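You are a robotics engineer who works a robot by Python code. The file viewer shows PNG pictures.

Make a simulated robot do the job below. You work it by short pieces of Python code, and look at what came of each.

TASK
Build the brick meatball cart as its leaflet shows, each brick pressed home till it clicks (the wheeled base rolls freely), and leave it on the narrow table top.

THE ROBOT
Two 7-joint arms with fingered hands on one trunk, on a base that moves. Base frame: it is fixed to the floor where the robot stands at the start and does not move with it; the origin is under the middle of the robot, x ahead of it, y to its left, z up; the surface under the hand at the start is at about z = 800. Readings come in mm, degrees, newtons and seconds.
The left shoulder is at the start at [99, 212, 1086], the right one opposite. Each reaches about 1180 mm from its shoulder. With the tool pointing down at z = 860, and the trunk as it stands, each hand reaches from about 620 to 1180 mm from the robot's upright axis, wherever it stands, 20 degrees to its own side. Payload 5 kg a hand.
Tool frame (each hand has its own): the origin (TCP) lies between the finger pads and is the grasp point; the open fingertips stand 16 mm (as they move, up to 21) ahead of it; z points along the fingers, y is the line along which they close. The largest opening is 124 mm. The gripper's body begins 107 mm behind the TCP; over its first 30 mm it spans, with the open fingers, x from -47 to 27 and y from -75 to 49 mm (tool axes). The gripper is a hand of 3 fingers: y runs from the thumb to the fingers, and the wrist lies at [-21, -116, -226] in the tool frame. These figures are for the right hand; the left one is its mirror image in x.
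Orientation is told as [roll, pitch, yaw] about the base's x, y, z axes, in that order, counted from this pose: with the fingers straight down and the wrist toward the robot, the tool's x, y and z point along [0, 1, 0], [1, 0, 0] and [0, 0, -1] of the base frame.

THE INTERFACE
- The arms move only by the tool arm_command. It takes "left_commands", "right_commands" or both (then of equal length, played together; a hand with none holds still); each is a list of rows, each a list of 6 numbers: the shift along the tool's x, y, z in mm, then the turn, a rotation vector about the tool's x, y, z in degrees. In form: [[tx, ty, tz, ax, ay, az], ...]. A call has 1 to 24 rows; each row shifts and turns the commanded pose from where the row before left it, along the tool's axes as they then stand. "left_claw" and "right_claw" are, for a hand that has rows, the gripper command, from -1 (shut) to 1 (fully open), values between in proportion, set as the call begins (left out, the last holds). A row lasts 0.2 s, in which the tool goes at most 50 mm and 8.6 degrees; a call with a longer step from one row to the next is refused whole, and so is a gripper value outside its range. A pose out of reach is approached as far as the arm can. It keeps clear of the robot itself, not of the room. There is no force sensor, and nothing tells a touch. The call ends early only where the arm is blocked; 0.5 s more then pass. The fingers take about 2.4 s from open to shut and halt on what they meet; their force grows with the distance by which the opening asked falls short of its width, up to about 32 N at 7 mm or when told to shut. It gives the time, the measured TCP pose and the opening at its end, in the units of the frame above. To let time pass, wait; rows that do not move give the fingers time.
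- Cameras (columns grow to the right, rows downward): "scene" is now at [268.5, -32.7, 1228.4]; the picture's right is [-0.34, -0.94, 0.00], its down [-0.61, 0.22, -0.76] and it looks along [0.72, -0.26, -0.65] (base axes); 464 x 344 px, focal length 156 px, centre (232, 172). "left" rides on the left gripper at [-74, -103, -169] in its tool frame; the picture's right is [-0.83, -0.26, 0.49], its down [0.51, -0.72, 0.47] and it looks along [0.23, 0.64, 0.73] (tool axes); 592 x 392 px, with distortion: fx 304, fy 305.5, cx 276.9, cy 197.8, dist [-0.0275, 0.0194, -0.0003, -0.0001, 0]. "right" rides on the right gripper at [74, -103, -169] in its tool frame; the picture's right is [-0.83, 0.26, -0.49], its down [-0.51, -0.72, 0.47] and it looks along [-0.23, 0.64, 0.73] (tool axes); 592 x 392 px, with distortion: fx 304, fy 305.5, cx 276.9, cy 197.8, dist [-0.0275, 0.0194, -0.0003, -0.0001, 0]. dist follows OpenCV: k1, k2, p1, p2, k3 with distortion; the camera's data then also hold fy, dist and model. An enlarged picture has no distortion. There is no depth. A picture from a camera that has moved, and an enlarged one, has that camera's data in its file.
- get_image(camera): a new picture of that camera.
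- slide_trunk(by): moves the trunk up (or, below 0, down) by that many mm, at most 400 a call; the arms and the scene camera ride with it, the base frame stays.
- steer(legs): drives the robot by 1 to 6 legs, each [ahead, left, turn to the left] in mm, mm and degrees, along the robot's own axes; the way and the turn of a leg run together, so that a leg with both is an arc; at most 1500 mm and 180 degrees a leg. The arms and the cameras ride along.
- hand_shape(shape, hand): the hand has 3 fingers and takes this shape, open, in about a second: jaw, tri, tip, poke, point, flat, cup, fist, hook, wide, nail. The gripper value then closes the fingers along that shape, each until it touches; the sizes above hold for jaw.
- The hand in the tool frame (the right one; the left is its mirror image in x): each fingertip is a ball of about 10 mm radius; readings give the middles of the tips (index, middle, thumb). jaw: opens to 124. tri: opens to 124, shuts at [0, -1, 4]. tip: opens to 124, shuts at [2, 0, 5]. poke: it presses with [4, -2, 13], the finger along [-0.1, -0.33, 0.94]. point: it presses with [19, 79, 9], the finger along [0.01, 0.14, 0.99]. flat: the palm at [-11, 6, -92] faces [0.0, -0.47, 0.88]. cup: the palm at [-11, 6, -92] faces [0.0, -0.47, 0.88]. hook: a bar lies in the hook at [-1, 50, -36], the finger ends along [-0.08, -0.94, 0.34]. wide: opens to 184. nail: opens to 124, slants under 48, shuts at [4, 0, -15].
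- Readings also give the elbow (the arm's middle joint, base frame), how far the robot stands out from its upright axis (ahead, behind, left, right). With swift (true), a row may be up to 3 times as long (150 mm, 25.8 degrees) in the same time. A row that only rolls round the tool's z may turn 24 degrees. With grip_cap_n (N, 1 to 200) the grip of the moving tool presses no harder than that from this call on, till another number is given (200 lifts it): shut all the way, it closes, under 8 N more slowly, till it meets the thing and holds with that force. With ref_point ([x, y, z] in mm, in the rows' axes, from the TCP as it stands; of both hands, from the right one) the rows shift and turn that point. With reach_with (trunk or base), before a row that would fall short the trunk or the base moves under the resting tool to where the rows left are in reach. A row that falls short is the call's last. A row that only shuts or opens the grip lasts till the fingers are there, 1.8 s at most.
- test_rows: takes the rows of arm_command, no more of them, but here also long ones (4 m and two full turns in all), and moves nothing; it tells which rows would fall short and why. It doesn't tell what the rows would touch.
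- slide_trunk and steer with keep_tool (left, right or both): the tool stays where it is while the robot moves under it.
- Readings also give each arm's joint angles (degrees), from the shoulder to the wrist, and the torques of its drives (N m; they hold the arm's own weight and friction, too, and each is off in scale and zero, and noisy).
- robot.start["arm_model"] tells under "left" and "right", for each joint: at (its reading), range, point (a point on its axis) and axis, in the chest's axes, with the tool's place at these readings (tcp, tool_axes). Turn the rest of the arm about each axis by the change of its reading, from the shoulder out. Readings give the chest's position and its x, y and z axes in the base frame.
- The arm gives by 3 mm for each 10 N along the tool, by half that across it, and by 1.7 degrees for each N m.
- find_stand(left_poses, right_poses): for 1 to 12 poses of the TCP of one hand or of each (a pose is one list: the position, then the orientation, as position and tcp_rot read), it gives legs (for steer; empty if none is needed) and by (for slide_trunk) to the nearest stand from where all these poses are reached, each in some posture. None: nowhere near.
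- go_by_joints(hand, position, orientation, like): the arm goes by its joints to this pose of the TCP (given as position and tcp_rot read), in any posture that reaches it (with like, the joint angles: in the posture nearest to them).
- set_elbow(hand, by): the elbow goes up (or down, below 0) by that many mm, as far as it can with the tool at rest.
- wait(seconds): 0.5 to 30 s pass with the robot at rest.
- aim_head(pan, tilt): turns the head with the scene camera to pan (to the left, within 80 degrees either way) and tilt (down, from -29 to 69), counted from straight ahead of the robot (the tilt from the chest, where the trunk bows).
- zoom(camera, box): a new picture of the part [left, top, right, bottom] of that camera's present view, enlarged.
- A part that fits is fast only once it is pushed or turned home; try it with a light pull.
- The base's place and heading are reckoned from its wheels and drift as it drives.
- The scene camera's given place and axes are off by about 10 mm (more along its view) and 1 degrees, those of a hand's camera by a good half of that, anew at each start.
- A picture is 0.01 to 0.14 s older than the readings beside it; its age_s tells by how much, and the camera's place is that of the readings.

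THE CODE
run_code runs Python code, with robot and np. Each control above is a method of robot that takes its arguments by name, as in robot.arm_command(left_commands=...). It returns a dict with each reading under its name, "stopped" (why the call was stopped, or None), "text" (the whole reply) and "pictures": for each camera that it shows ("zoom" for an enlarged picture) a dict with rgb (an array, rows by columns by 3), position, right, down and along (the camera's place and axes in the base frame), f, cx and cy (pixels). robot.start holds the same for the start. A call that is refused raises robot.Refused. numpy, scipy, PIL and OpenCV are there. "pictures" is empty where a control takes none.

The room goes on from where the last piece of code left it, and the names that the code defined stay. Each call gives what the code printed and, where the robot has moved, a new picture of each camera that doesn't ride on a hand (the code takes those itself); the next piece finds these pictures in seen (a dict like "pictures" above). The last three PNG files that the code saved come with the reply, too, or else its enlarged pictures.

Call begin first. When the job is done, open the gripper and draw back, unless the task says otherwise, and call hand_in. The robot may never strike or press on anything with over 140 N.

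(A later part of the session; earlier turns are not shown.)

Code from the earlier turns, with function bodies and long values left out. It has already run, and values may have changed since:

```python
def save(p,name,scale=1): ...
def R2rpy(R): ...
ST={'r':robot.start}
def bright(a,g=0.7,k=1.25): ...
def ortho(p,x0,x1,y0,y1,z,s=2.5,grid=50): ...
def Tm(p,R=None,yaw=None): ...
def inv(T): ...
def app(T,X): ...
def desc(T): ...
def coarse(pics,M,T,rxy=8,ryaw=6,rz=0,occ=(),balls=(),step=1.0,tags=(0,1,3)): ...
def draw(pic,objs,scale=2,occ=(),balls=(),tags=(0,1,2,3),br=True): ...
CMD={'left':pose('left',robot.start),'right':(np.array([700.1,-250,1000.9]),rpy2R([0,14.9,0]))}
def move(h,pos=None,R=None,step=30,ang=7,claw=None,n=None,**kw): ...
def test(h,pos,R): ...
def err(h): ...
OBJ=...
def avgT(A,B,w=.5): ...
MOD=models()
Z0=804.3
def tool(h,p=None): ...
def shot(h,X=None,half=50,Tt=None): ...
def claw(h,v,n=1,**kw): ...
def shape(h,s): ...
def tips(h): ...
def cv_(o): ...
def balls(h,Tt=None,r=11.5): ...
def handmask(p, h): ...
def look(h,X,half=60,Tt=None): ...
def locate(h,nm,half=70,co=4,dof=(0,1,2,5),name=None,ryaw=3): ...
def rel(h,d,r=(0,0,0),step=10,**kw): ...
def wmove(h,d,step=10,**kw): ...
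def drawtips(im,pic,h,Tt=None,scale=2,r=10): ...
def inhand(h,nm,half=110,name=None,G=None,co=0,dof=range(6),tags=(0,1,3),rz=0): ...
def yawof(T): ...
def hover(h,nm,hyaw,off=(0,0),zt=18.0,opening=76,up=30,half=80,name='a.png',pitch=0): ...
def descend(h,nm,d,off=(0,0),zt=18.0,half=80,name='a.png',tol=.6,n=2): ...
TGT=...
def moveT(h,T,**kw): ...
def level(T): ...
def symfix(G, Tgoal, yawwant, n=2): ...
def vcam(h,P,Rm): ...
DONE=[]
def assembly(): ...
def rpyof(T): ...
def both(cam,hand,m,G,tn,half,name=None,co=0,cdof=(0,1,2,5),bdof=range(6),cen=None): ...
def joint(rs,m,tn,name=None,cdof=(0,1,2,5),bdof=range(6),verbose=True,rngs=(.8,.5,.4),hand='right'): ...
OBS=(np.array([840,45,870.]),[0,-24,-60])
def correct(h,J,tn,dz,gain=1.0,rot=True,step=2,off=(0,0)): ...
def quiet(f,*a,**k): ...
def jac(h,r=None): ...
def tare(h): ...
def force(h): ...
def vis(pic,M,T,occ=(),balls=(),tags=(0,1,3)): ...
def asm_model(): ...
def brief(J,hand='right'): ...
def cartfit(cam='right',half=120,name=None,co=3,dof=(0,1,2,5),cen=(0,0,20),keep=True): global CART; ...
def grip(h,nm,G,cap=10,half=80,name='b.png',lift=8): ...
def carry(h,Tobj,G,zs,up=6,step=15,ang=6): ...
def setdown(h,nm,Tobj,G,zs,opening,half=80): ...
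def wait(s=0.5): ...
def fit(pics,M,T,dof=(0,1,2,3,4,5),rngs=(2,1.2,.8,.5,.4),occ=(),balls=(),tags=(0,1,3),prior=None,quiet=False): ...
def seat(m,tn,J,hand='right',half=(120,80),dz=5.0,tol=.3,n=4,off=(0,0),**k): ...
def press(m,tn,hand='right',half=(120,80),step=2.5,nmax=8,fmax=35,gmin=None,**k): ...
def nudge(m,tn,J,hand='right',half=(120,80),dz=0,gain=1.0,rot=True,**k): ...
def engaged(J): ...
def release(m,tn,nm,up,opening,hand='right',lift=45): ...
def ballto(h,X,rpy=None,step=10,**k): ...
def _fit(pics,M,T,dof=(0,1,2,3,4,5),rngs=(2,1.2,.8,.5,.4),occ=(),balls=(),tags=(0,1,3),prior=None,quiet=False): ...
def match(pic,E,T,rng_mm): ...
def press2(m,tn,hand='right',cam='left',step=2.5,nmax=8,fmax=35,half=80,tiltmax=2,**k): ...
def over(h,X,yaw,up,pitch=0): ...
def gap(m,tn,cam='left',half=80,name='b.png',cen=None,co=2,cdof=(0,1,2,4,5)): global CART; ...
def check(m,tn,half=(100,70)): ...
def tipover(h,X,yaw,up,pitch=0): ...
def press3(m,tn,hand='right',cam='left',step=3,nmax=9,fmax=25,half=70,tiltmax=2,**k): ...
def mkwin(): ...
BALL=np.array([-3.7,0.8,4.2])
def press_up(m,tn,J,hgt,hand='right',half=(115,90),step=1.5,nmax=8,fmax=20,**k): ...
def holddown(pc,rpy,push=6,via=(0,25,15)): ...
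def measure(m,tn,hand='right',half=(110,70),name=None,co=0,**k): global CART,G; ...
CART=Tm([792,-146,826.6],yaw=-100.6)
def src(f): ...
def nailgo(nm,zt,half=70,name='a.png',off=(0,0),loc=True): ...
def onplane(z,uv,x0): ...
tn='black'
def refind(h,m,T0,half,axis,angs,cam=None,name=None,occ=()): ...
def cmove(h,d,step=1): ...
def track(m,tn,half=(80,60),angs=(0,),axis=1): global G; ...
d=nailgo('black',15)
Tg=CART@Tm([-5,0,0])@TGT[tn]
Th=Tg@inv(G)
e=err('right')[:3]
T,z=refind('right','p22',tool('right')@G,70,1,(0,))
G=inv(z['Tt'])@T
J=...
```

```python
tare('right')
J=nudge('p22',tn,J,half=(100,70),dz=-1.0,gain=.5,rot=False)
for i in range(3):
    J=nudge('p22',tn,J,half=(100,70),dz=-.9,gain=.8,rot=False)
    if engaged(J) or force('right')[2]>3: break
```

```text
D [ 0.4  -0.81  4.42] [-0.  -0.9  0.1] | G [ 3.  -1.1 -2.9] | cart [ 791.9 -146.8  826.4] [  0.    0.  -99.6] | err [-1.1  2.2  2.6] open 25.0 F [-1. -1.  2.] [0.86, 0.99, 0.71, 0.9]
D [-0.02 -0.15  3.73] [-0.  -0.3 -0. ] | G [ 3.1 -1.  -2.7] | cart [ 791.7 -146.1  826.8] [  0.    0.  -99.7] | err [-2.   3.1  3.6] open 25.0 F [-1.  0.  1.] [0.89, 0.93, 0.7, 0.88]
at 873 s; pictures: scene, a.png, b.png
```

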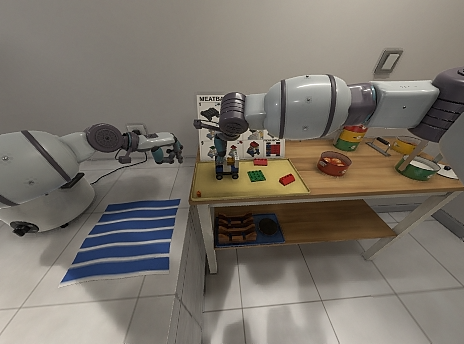

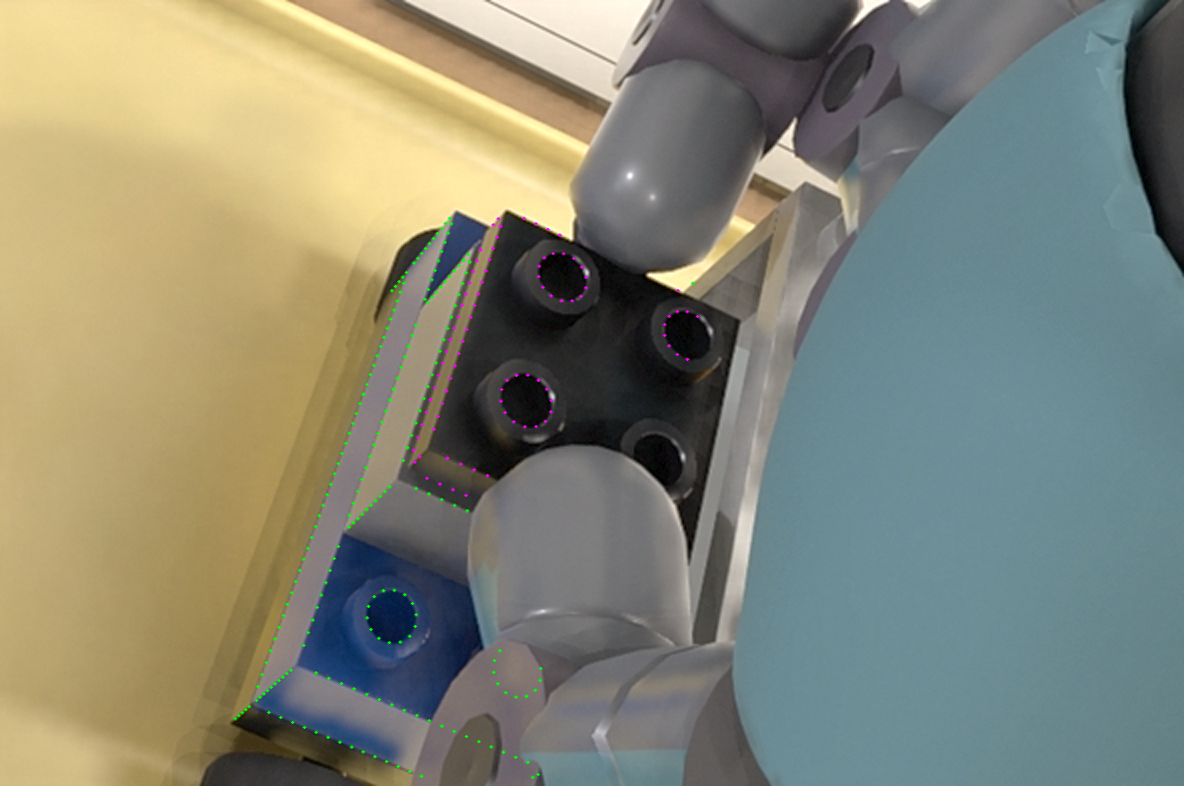

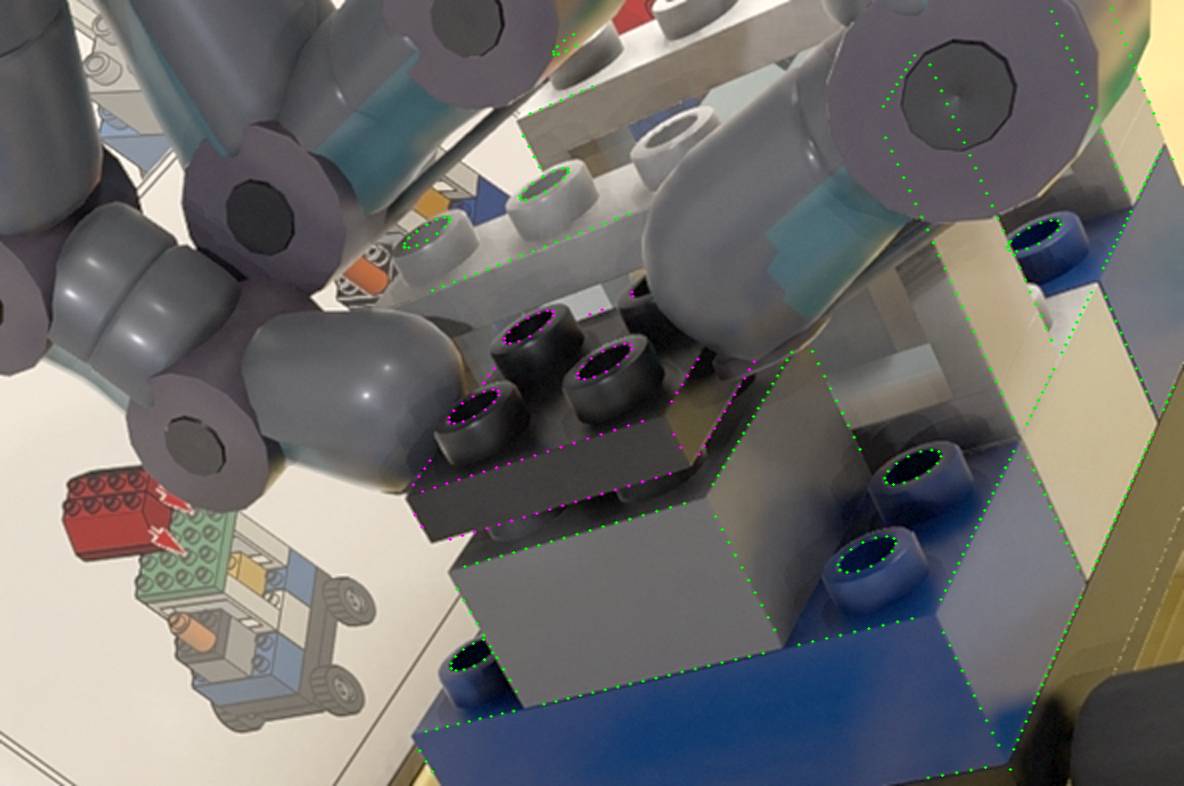

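```python
J=nudge('p22',tn,J,half=(100,70),dz=-1.5,gain=0,rot=False)
if engaged(J):
    claw('right',cv_(33));claw('right',cv_(44));wmove('right',[0,3,8],step=3);wmove('right',[0,0,40],step=8);wait(.5)
    check('p22',tn)
```

```text
D [-0.03 -0.16  3.53] [-0.1  0.5 -0. ] | G [ 3.1 -0.9 -2.9] | cart [ 791.6 -146.3  826.8] [  0.    0.  -99.7] | err [-2.4  2.3  4.5] open 25.0 F [-3. -1.  6.] [0.91, 0.94, 0.7, 0.87]
right gap 3.45 [0.25 0.27 2.62] [0.12 0.79] (0.76, 0.52, 0.83) p=[792.02, -146.5, 827.42] rpy=[-0.0, -0.19, -99.69]
left gap 3.72 [0.36 0.05 3.43] [-0.21  0.71] (0.82, 0.66, 0.78) p=[791.68, -146.68, 826.85] rpy=[0.0, -0.05, -99.76]
at 879 s; pictures: scene, a.png, b.png
```

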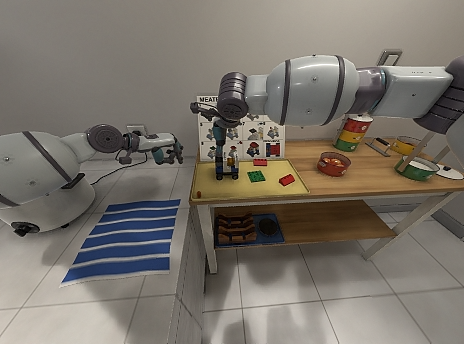

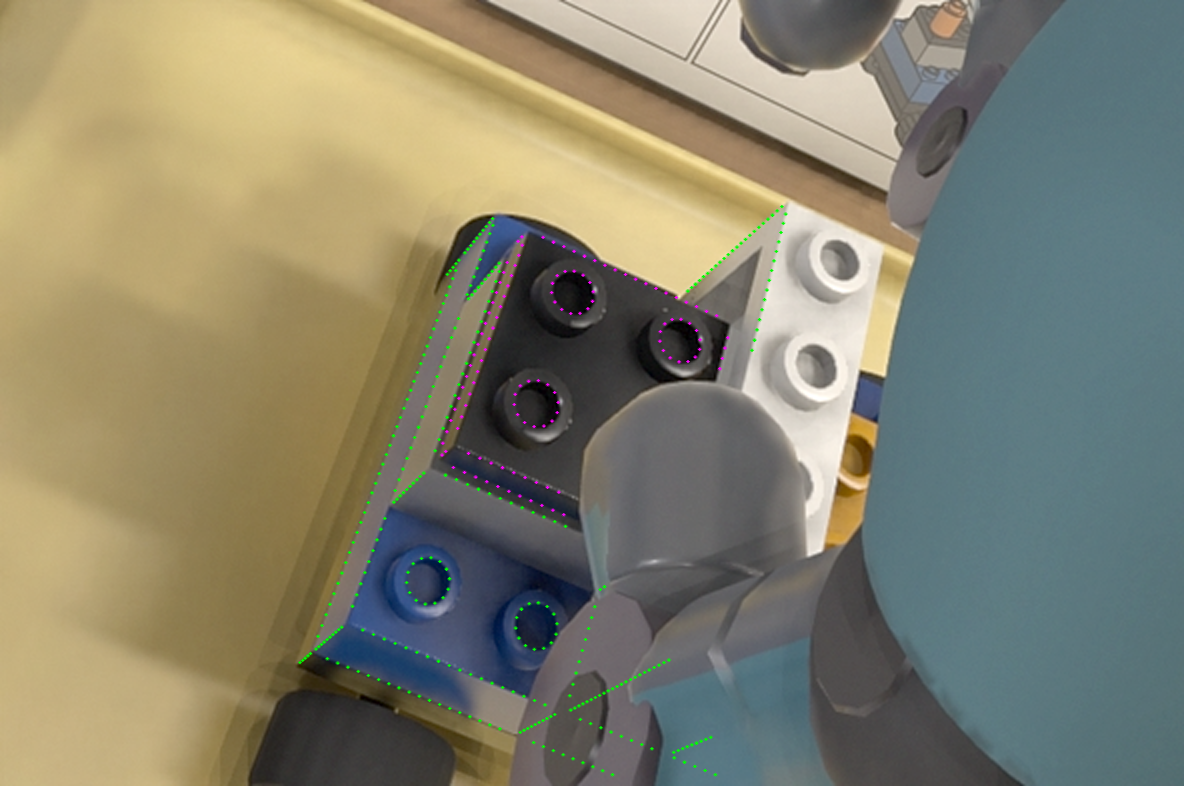

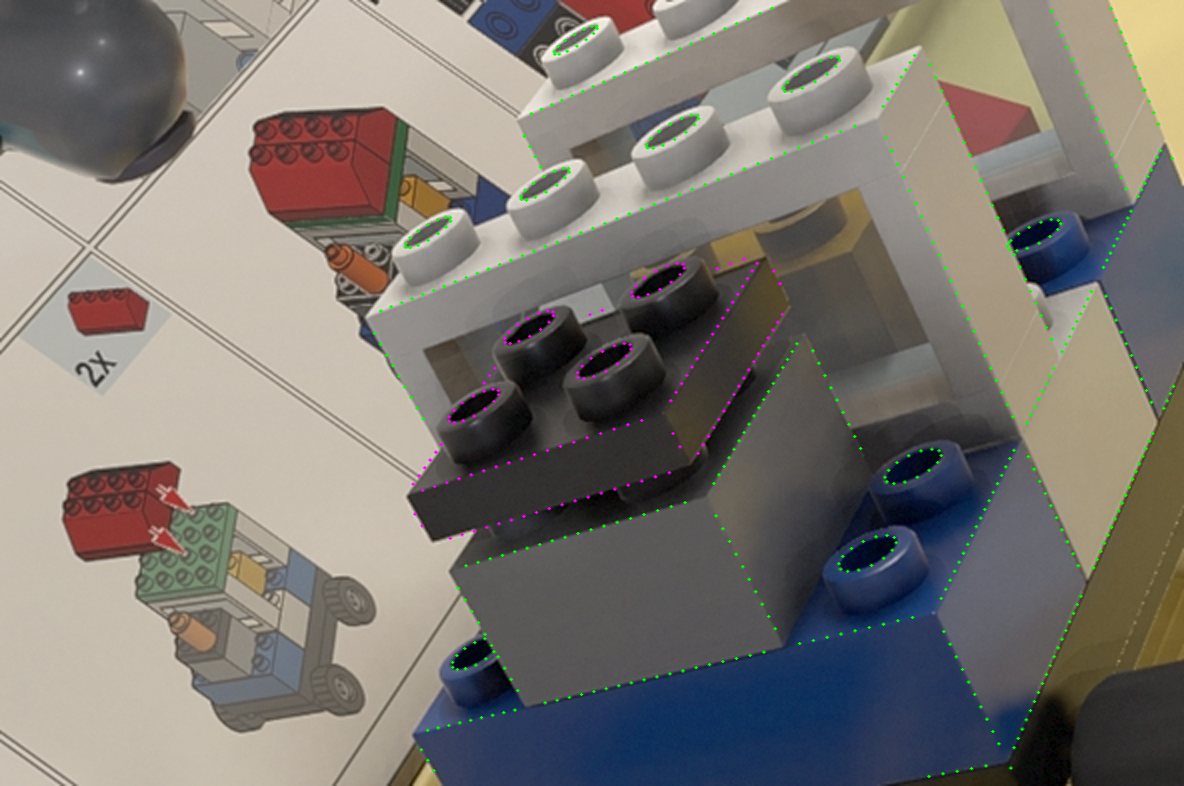

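```python
move('right',[785,-186,960],[0,0,-10],step=15)
shape('right','tip');claw('right',-1,grip_cap_n=15);wait(.5);print(tips('right'),ST['r']['right_opening'])
cartfit('left',100,co=2,cen=(0,0,40))
X=app(CART,[40,0,71.3]);tipover('right',X,-9.7,5)
print(app(inv(CART)@tool('right'),tips('right')))
for i in range(6):
    wmove('right',[0,0,-1.2],step=1.2);wait(.5);f=force('right');print(f.round(1),app(inv(CART)@tool('right'),tips('right'))[[0,2]].round(1).tolist())
    if f[2]>2.2: break
cartfit('left',100,co=2,cen=(0,0,50),name='b.png',dof=(0,1,2,4,5))
```

```text
[[  4.1   4.5   5.7]
 [-13.6  -4.5 -65.6]
 [ -0.9  -9.5   4. ]] 0.0
fit p=[791.61, -146.89, 826.67] rpy=[0.0, 0.0, -99.77] N 742 inl 0.68 med 0.087
[[ 36.8    8.04  85.21]
 [ 53.47  -1.91 147.47]
 [ 42.15  -7.73  86.85]]
[-0.5 -0.  -0.4] [[37.5, 7.1, 84.1], [42.8, -8.6, 85.7]]
[ 0.5  0.4 -1.7] [[36.2, 7.9, 82.5], [41.5, -7.9, 84.2]]
[-1.8 -0.2  0.8] [[36.9, 8.1, 81.8], [42.3, -6.7, 83.3]]
[-0.2 -0.5  0.1] [[35.6, 7.2, 81.7], [40.0, -8.1, 82.0]]
[0.8 0.6 1.6] [[35.5, 7.1, 81.5], [40.0, -8.2, 81.7]]
[ 0.3 -0.2  2.4] [[35.3, 7.1, 81.4], [39.8, -8.3, 81.6]]
fit p=[791.97, -147.0, 826.89] rpy=[-0.0, -0.05, -98.99] N 696 inl 0.70 med 0.083
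at 899 s; pictures: scene, b.png
```

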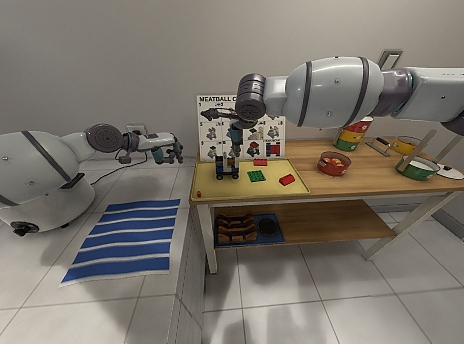

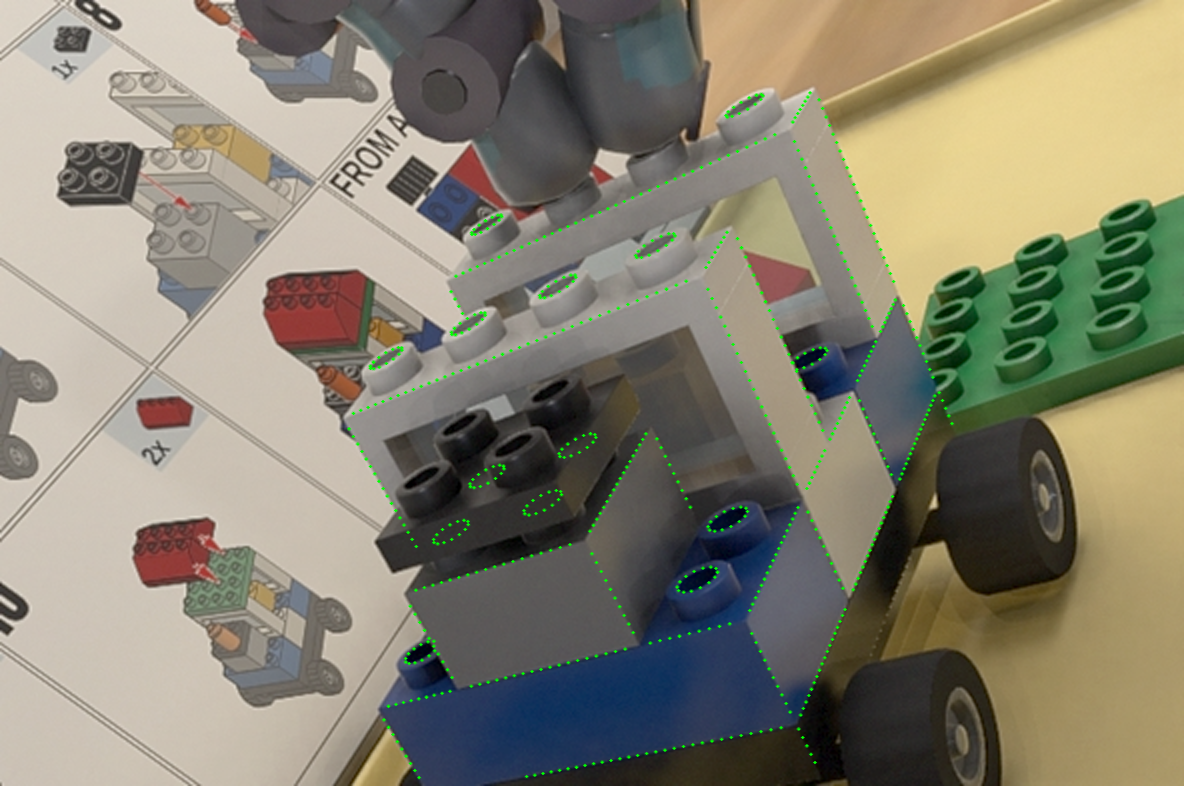

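```python
print(tips('left'),BALL)
holddown([-32,0,69.5],[0,-33,-60],push=2,via=(0,25,25))
print('right F',force('right'))
g=gap('p22',tn,'left',70,'b.png');print(g['dz'],g['D'],g['tilt'],g['inl'],desc(g['T']))
```

```text
[[ -4.    0.8   4.1]
 [ 13.   -4.5 -56.6]
 [ -7.8  -3.8 -50.5]] [-3.7  0.8  4.2]
ball err [ 0.48 -0.73  4.1 ]
[-29.82   0.55  67.8 ] F [-0.14  1.08  1.95]
right F [ 0.92 -0.44  3.75]
3.8133864529681887 [-0.14 -0.35  3.44] [-1.57  1.47] (0.91, 0.46, 0.7) p=[792.35, -147.64, 825.64] rpy=[-0.0, 0.03, -98.98]
at 908 s; pictures: scene, b.png
```

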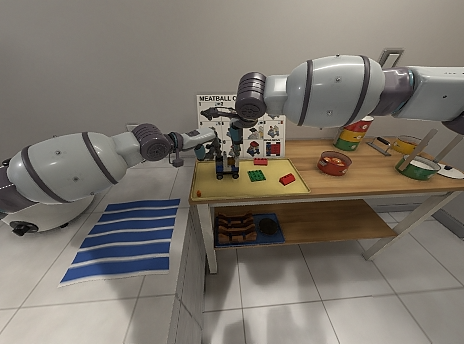

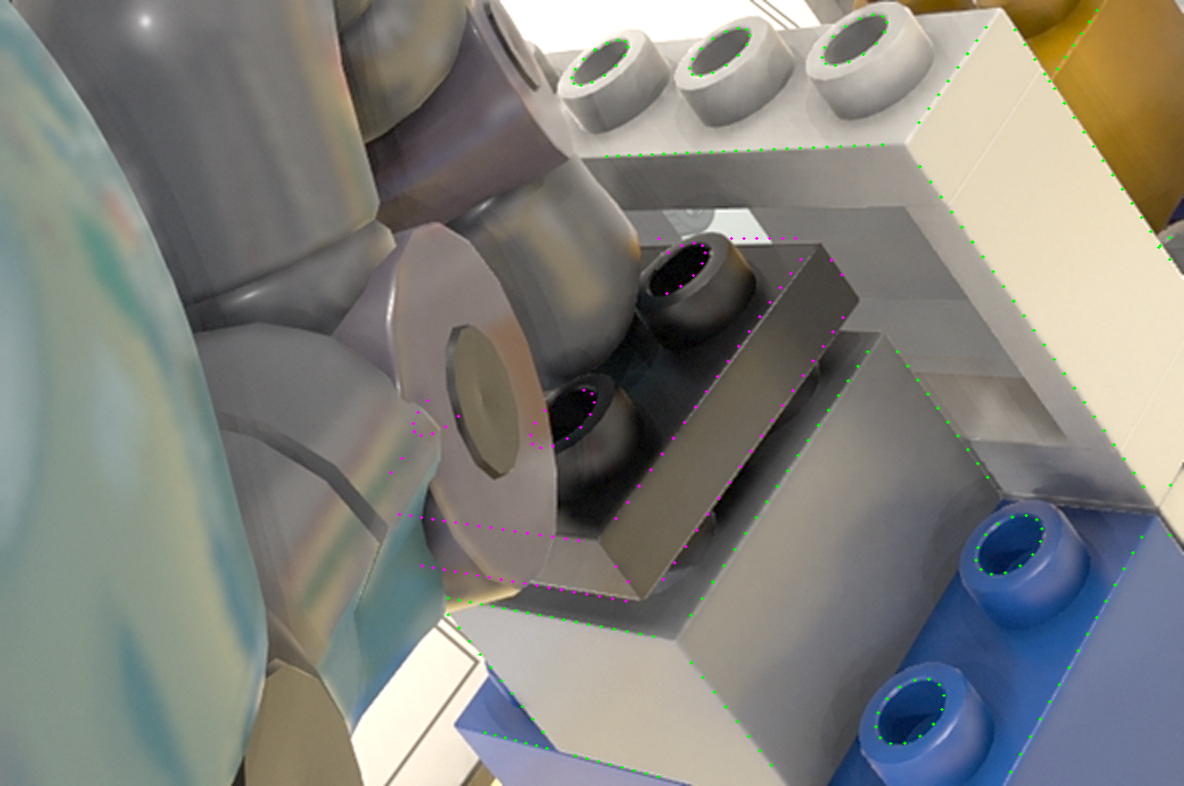

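```python
g,tot=press3('p22',tn,hand='left',cam='left',step=3,nmax=4,fmax=17,half=70)
print(force('right'))
```

```text
gap 0.03 [-0.08  0.02  0.2 ] [0.7 0.1] (0.9, 0.32, 0.33) cart [ 793.5 -146.8  826.6] [ -0.   0. -99.] F [0. 0. 5.] err [-0.7  1.   2.1] tips [[1.0, -1.0, 20.0], [-23.0, -25.0, 62.0]]
gap 0.02 [ 0.08  0.12 -0.24] [-0.6  0.3] (0.94, 0.34, 0.35) cart [ 792.3 -147.1  826.5] [  0.  -0. -99.] F [-0.  1.  9.] err [-2.  -0.8  3.8] tips [[2.0, -0.0, 19.0], [-23.0, -25.0, 61.0]]
gap 0.01 [ 0.1   0.17 -0.21] [-0.4  0.2] (0.92, 0.35, 0.33) cart [ 792.4 -145.2  827.2] [  0.   -0.  -99.1] F [ 0. -1. 13.] err [-2.1  1.5  6.8] tips [[2.0, -0.0, 18.0], [-23.0, -26.0, 58.0]]
gap -0.01 [-0.35 -0.46  0.52] [0.8 0.3] (0.91, 0.44, 0.45) cart [ 792.  -146.2  827.3] [  0.   0. -99.] F [-1.  1. 16.] err [-2.1  1.4  9.7] tips [[0.0, -1.0, 17.0], [-23.0, -26.0, 58.0]]
[-0.71  0.34  2.07]
at 914 s; pictures: scene, b.png
```

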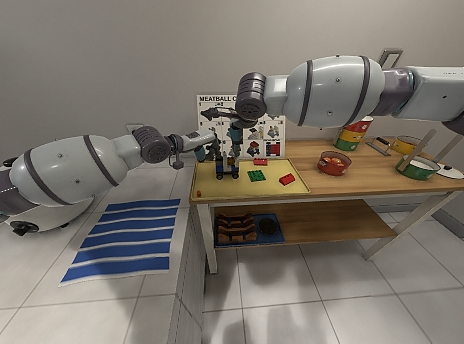

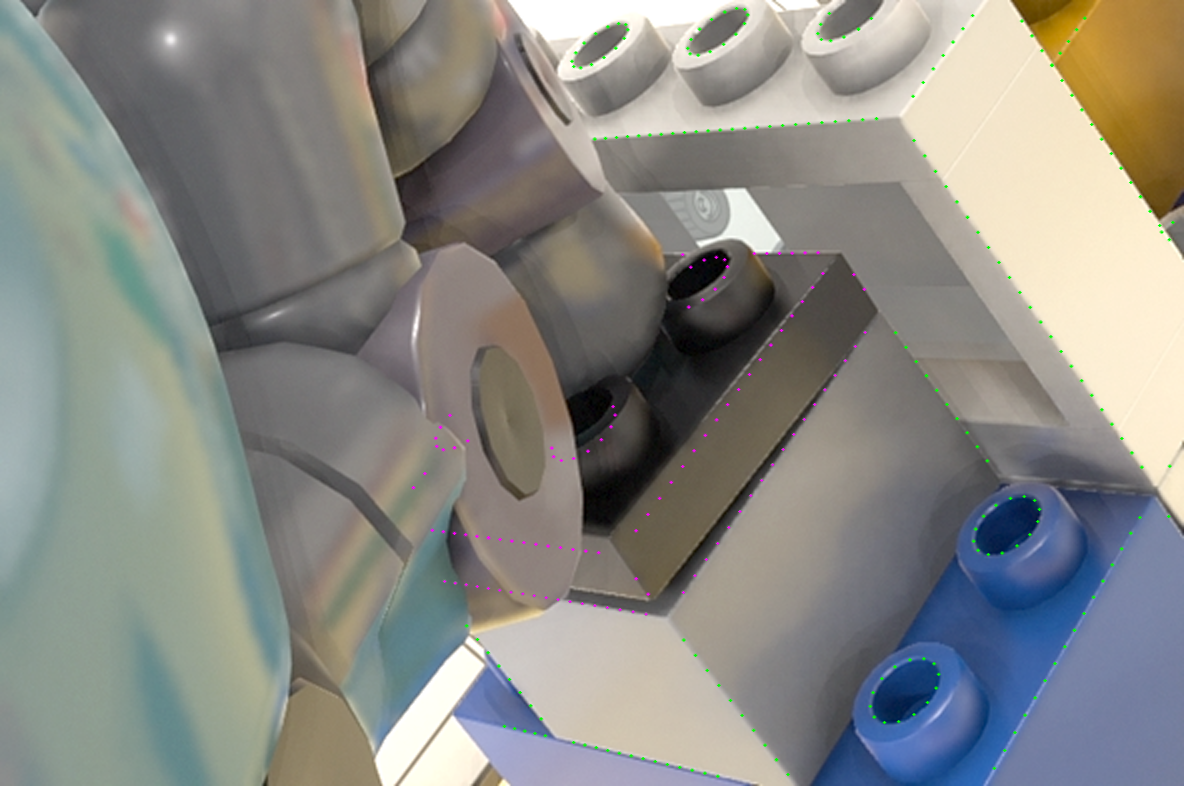

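```python
for i in range(2):
    wmove('left',[0,.7,-2.5],step=1.5);wait(.5);print(force('left'),force('right'),app(inv(CART@TGT[tn])@tool('left'),tips('left')[0]))
z=shot('left',app(CART,[-32,-16,50]),40);save(z['rgb'],'b.png',2)
```

```text
[-1.52  0.65 19.28] [ 1.31 -1.6   2.86] [ 2.65 -0.71 16.57]
[ 0.26 -0.14 22.77] [-0.97  0.12  4.15] [ 0.75 -0.46 15.07]
at 916 s; pictures: scene, b.png
```

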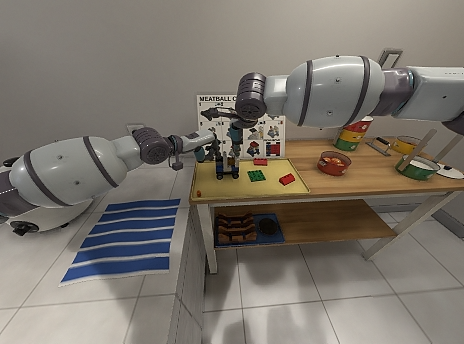

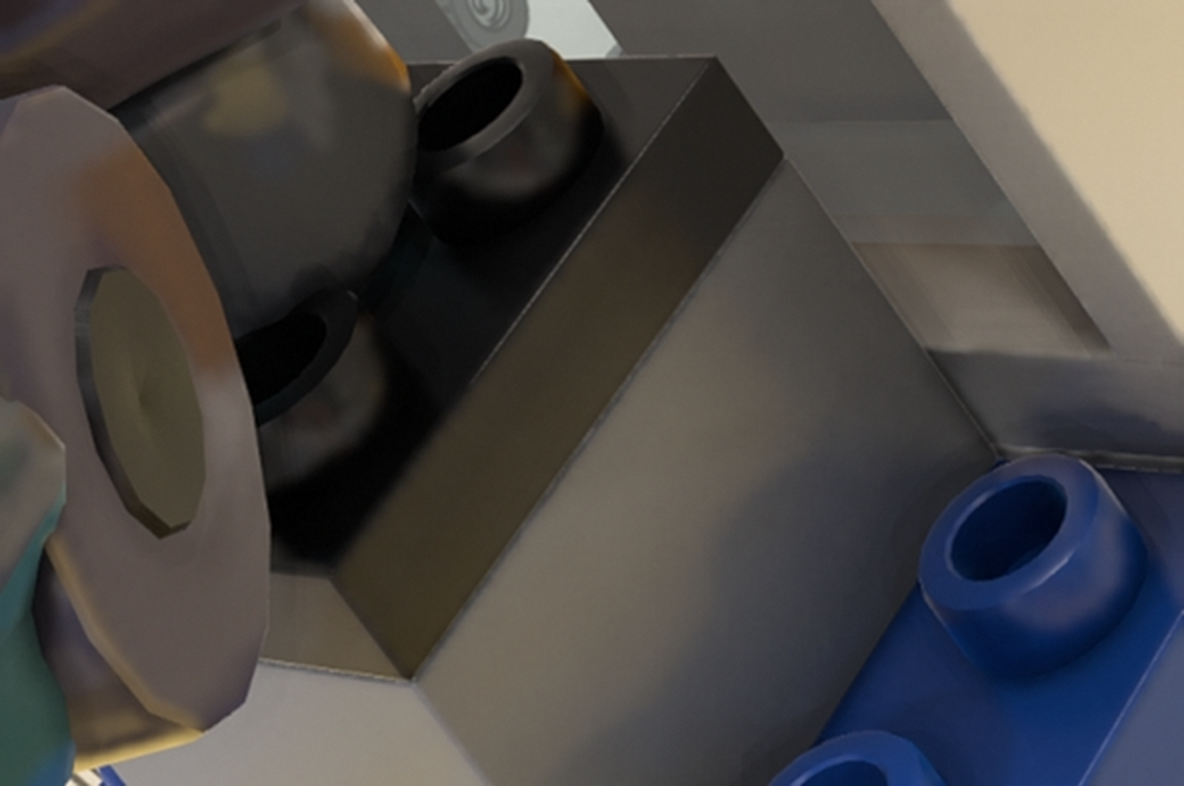

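```python
wmove('left',[0,0,18],step=3);wait(.3);wmove('left',[0,15,20],step=6);move('left',*OBS,step=15)
wmove('right',[0,0,8],step=2);wmove('right',[0,0,20],step=8);move('right',[790,-130,950],[0,0,-10],step=12);claw('right',cv_(50));wait(.6)
check('p22',tn)
z=shot('left',app(CART,[-40,0,50]),35);save(bright(z['rgb']) if False else z['rgb'],'c.png',2)
```

```text
right gap 1.18 [ 0.08 -0.11  1.12] [-0.67  0.24] (0.16, 0.18, 0.19) p=[793.52, -147.98, 825.42] rpy=[-0.0, 0.33, -99.29]
left gap 2.76 [0.9  0.06 2.42] [-1.34 -0.84] (0.21, 0.3, 0.26) p=[792.75, -146.5, 828.17] rpy=[-0.0, -0.57, -99.0]
at 929 s; pictures: scene, a.png, b.png, c.png
```

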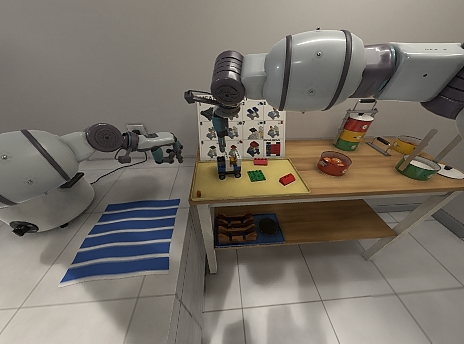

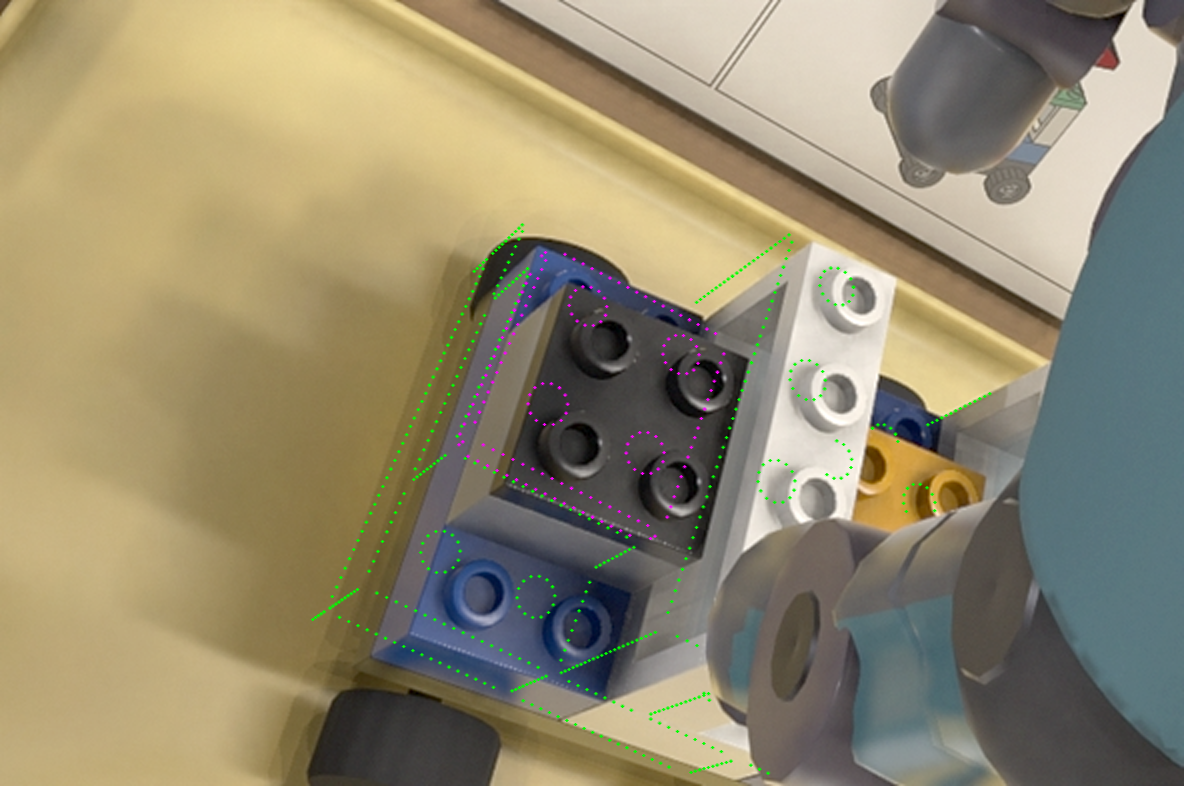

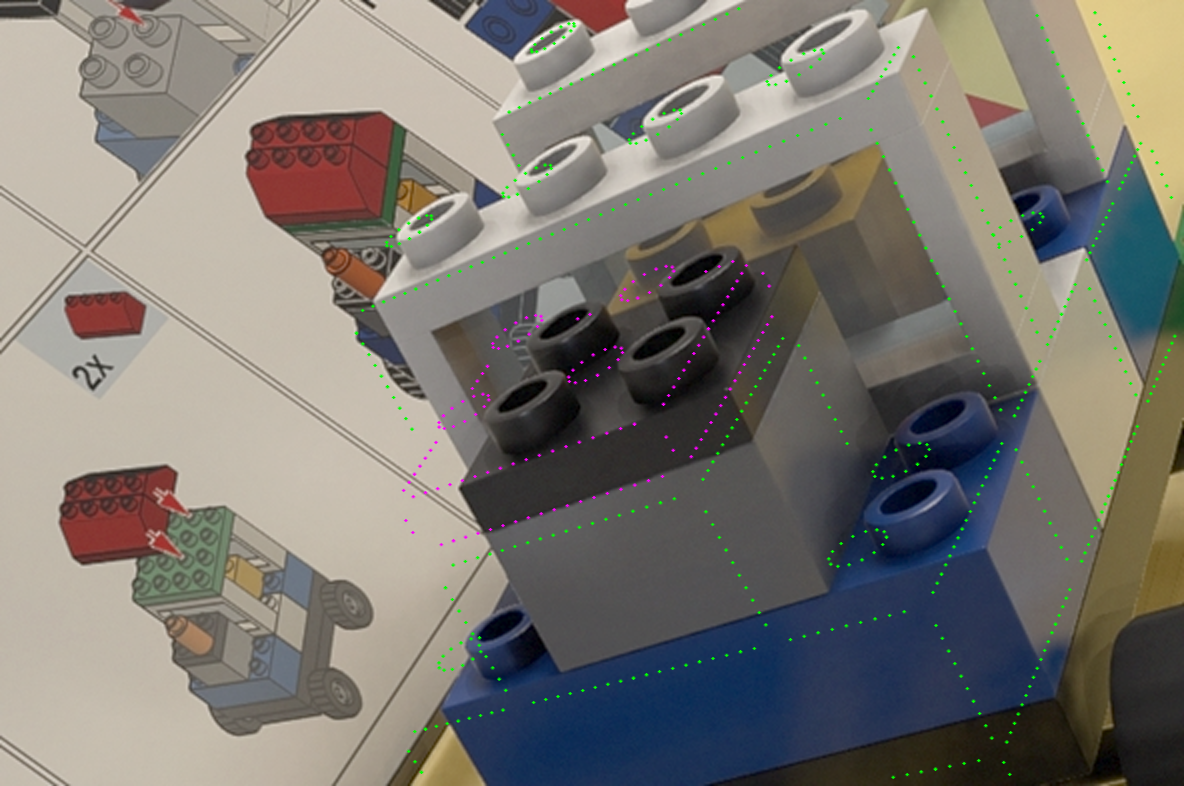

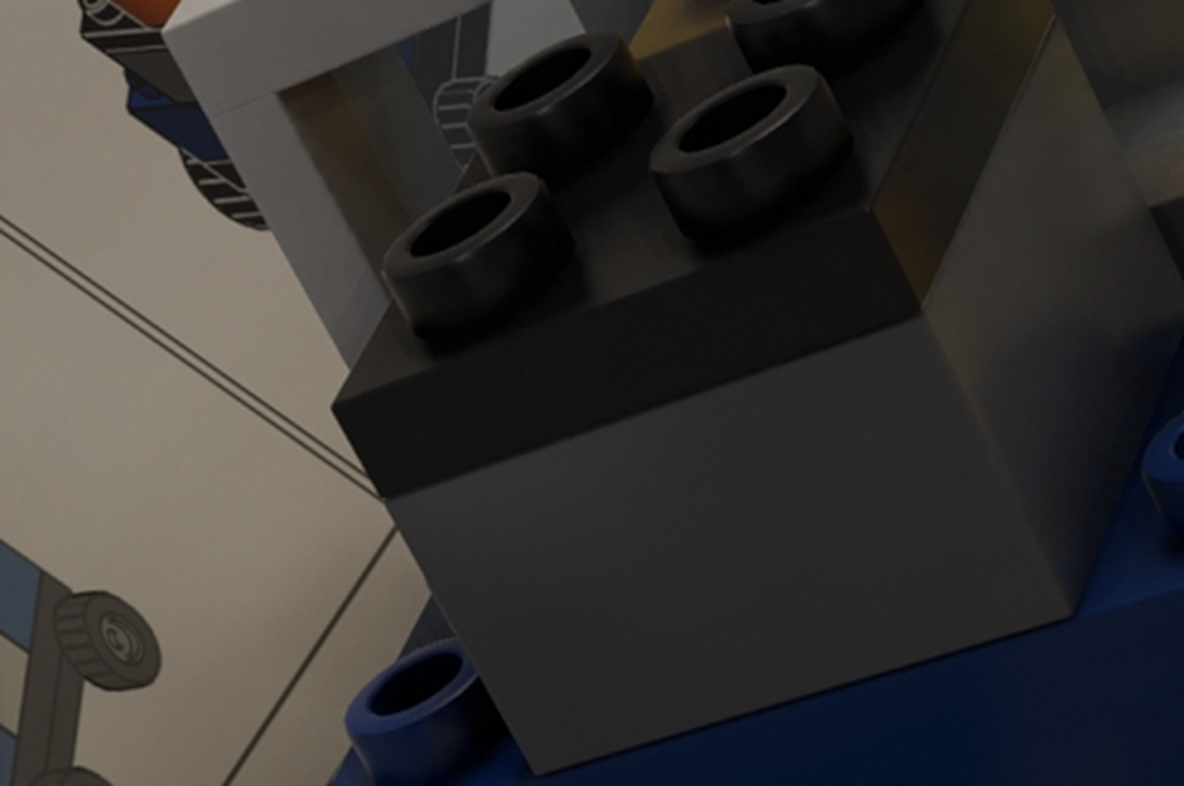

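```python
DONE.append(('p22','black'));OBJ.pop('black',None)
def cartfind(cam,half=110,name=None,cen=(0,0,30),rxy=10,ryaw=9,dof=(0,1,2,3,4,5)):
    global CART
    A=asm_model();z=look(cam,app(CART,cen),half);b=balls('left')+balls('right')
    T=coarse(z,A,CART,rxy=rxy,ryaw=ryaw,balls=b);T,inf=fit(z,A,T,dof=dof,balls=b)
    if name: save(draw(z,[(A,T)],balls=b,tags=(0,1,3)),name)
    if inf['inl']>.5: CART=level(T);OBJ['base']=('base',CART)
    return T
cartfind('right',120,'a.png');cartfind('left',100,'b.png',rxy=4,ryaw=2)
DONE.pop();check('p22',tn);DONE.append(('p22','black'))
```

```text
fit p=[793.03, -154.15, 826.8] rpy=[0.11, -0.23, -94.3] N 548 inl 0.80 med 0.070
fit p=[792.94, -154.68, 826.48] rpy=[0.11, 0.0, -94.3] N 771 inl 0.75 med 0.093
right gap -0.18 [ 0.1   0.23 -0.54] [0.82 0.06] (0.86, 0.79, 0.88) p=[793.01, -154.13, 826.71] rpy=[-0.0, -0.18, -94.29]
left gap 0.10 [ 0.51  0.18 -0.11] [-0.2   0.03] (0.81, 0.88, 0.83) p=[792.92, -154.82, 826.48] rpy=[0.0, -0.05, -94.31]
at 929 s; pictures: a.png, b.png
```

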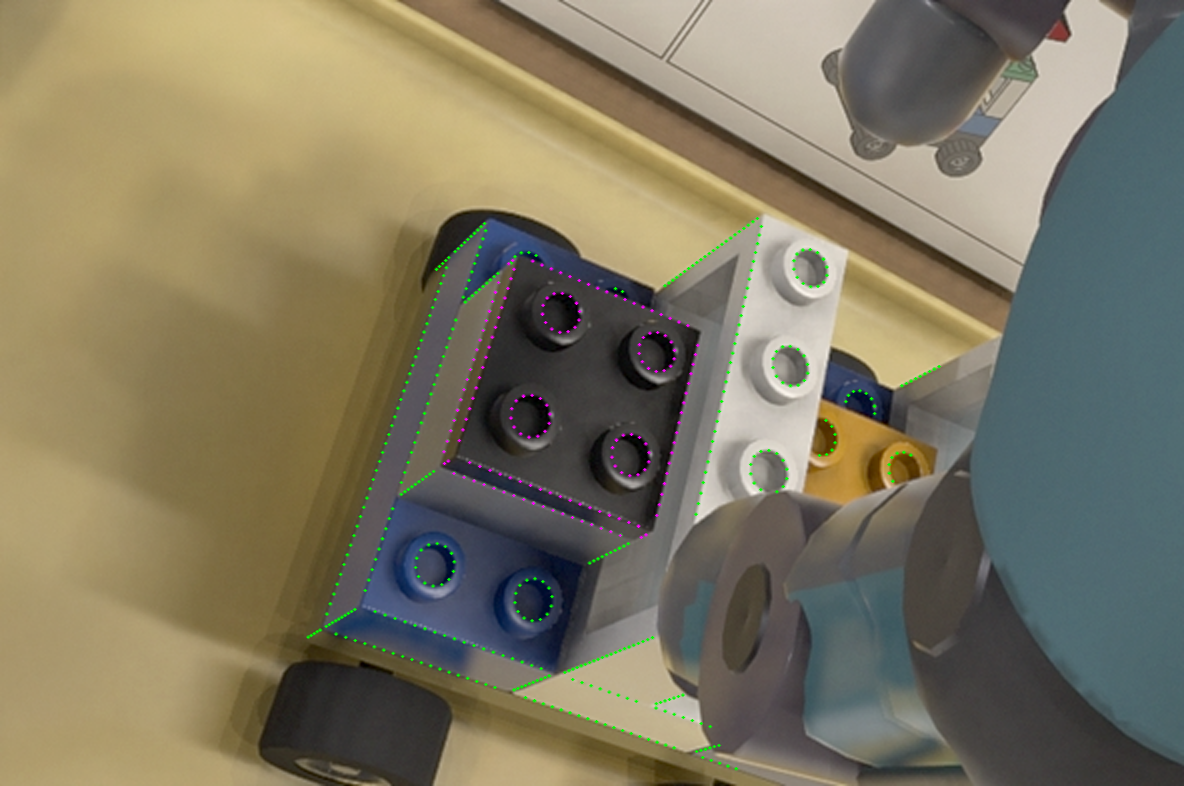

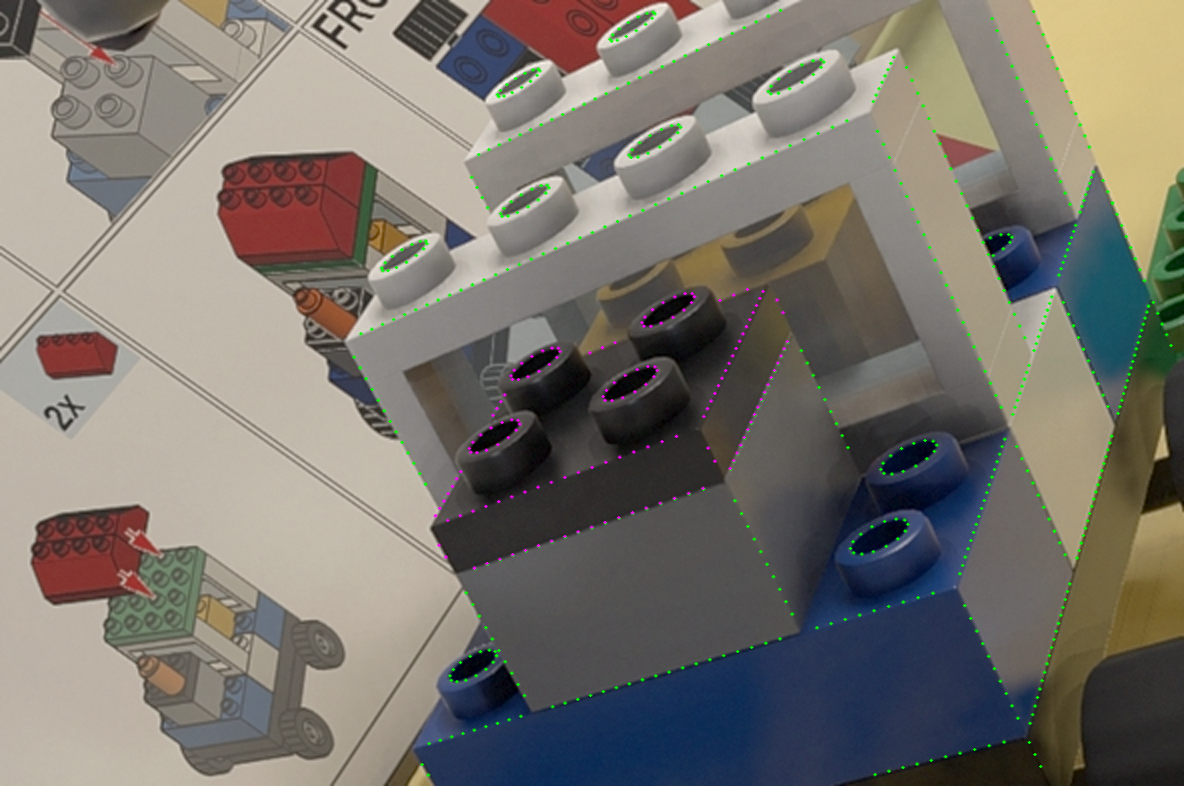

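```python
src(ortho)
print({k:v for k,v in MOD['rnd'].items() if k in('h','w','l','r')},MOD['rnd'].keys())
move('left',np.array(OBS[0])+[-20,110,30],OBS[1],step=20)
print(test('right',[690,-20,880],[0,0,-10]),test('right',[690,-20,830],[0,0,35]),test('right',[690,-20,830],[0,0,20]))
move('right',[715,-35,930],[0,0,10],step=20,claw=cv_(40));move('right',[715,-35,890],step=15);wait(.6)
T,z=locate('right','orange',60,dof=(0,1,2),name='a.png',ryaw=0);print(desc(T))
z2=shot('left',[690,-20,815],50);save(z2['rgb'],'b.png',2)
```

```text
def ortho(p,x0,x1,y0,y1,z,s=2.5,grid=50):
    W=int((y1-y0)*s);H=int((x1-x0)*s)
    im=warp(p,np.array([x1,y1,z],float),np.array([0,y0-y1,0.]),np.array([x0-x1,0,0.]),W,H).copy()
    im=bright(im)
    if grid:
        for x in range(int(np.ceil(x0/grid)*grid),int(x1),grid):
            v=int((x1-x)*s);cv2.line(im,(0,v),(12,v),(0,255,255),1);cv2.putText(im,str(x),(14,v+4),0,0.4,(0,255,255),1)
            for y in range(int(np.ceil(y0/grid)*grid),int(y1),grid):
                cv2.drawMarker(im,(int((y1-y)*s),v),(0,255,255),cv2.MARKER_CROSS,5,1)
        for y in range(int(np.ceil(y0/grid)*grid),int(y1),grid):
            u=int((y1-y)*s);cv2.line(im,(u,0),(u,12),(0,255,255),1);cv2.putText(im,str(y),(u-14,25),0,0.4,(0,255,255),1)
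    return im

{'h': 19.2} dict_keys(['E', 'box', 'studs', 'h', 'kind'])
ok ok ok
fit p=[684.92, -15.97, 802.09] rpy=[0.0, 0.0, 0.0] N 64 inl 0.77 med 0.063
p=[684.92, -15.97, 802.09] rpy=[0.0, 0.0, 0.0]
at 935 s; pictures: scene, a.png, b.png
```

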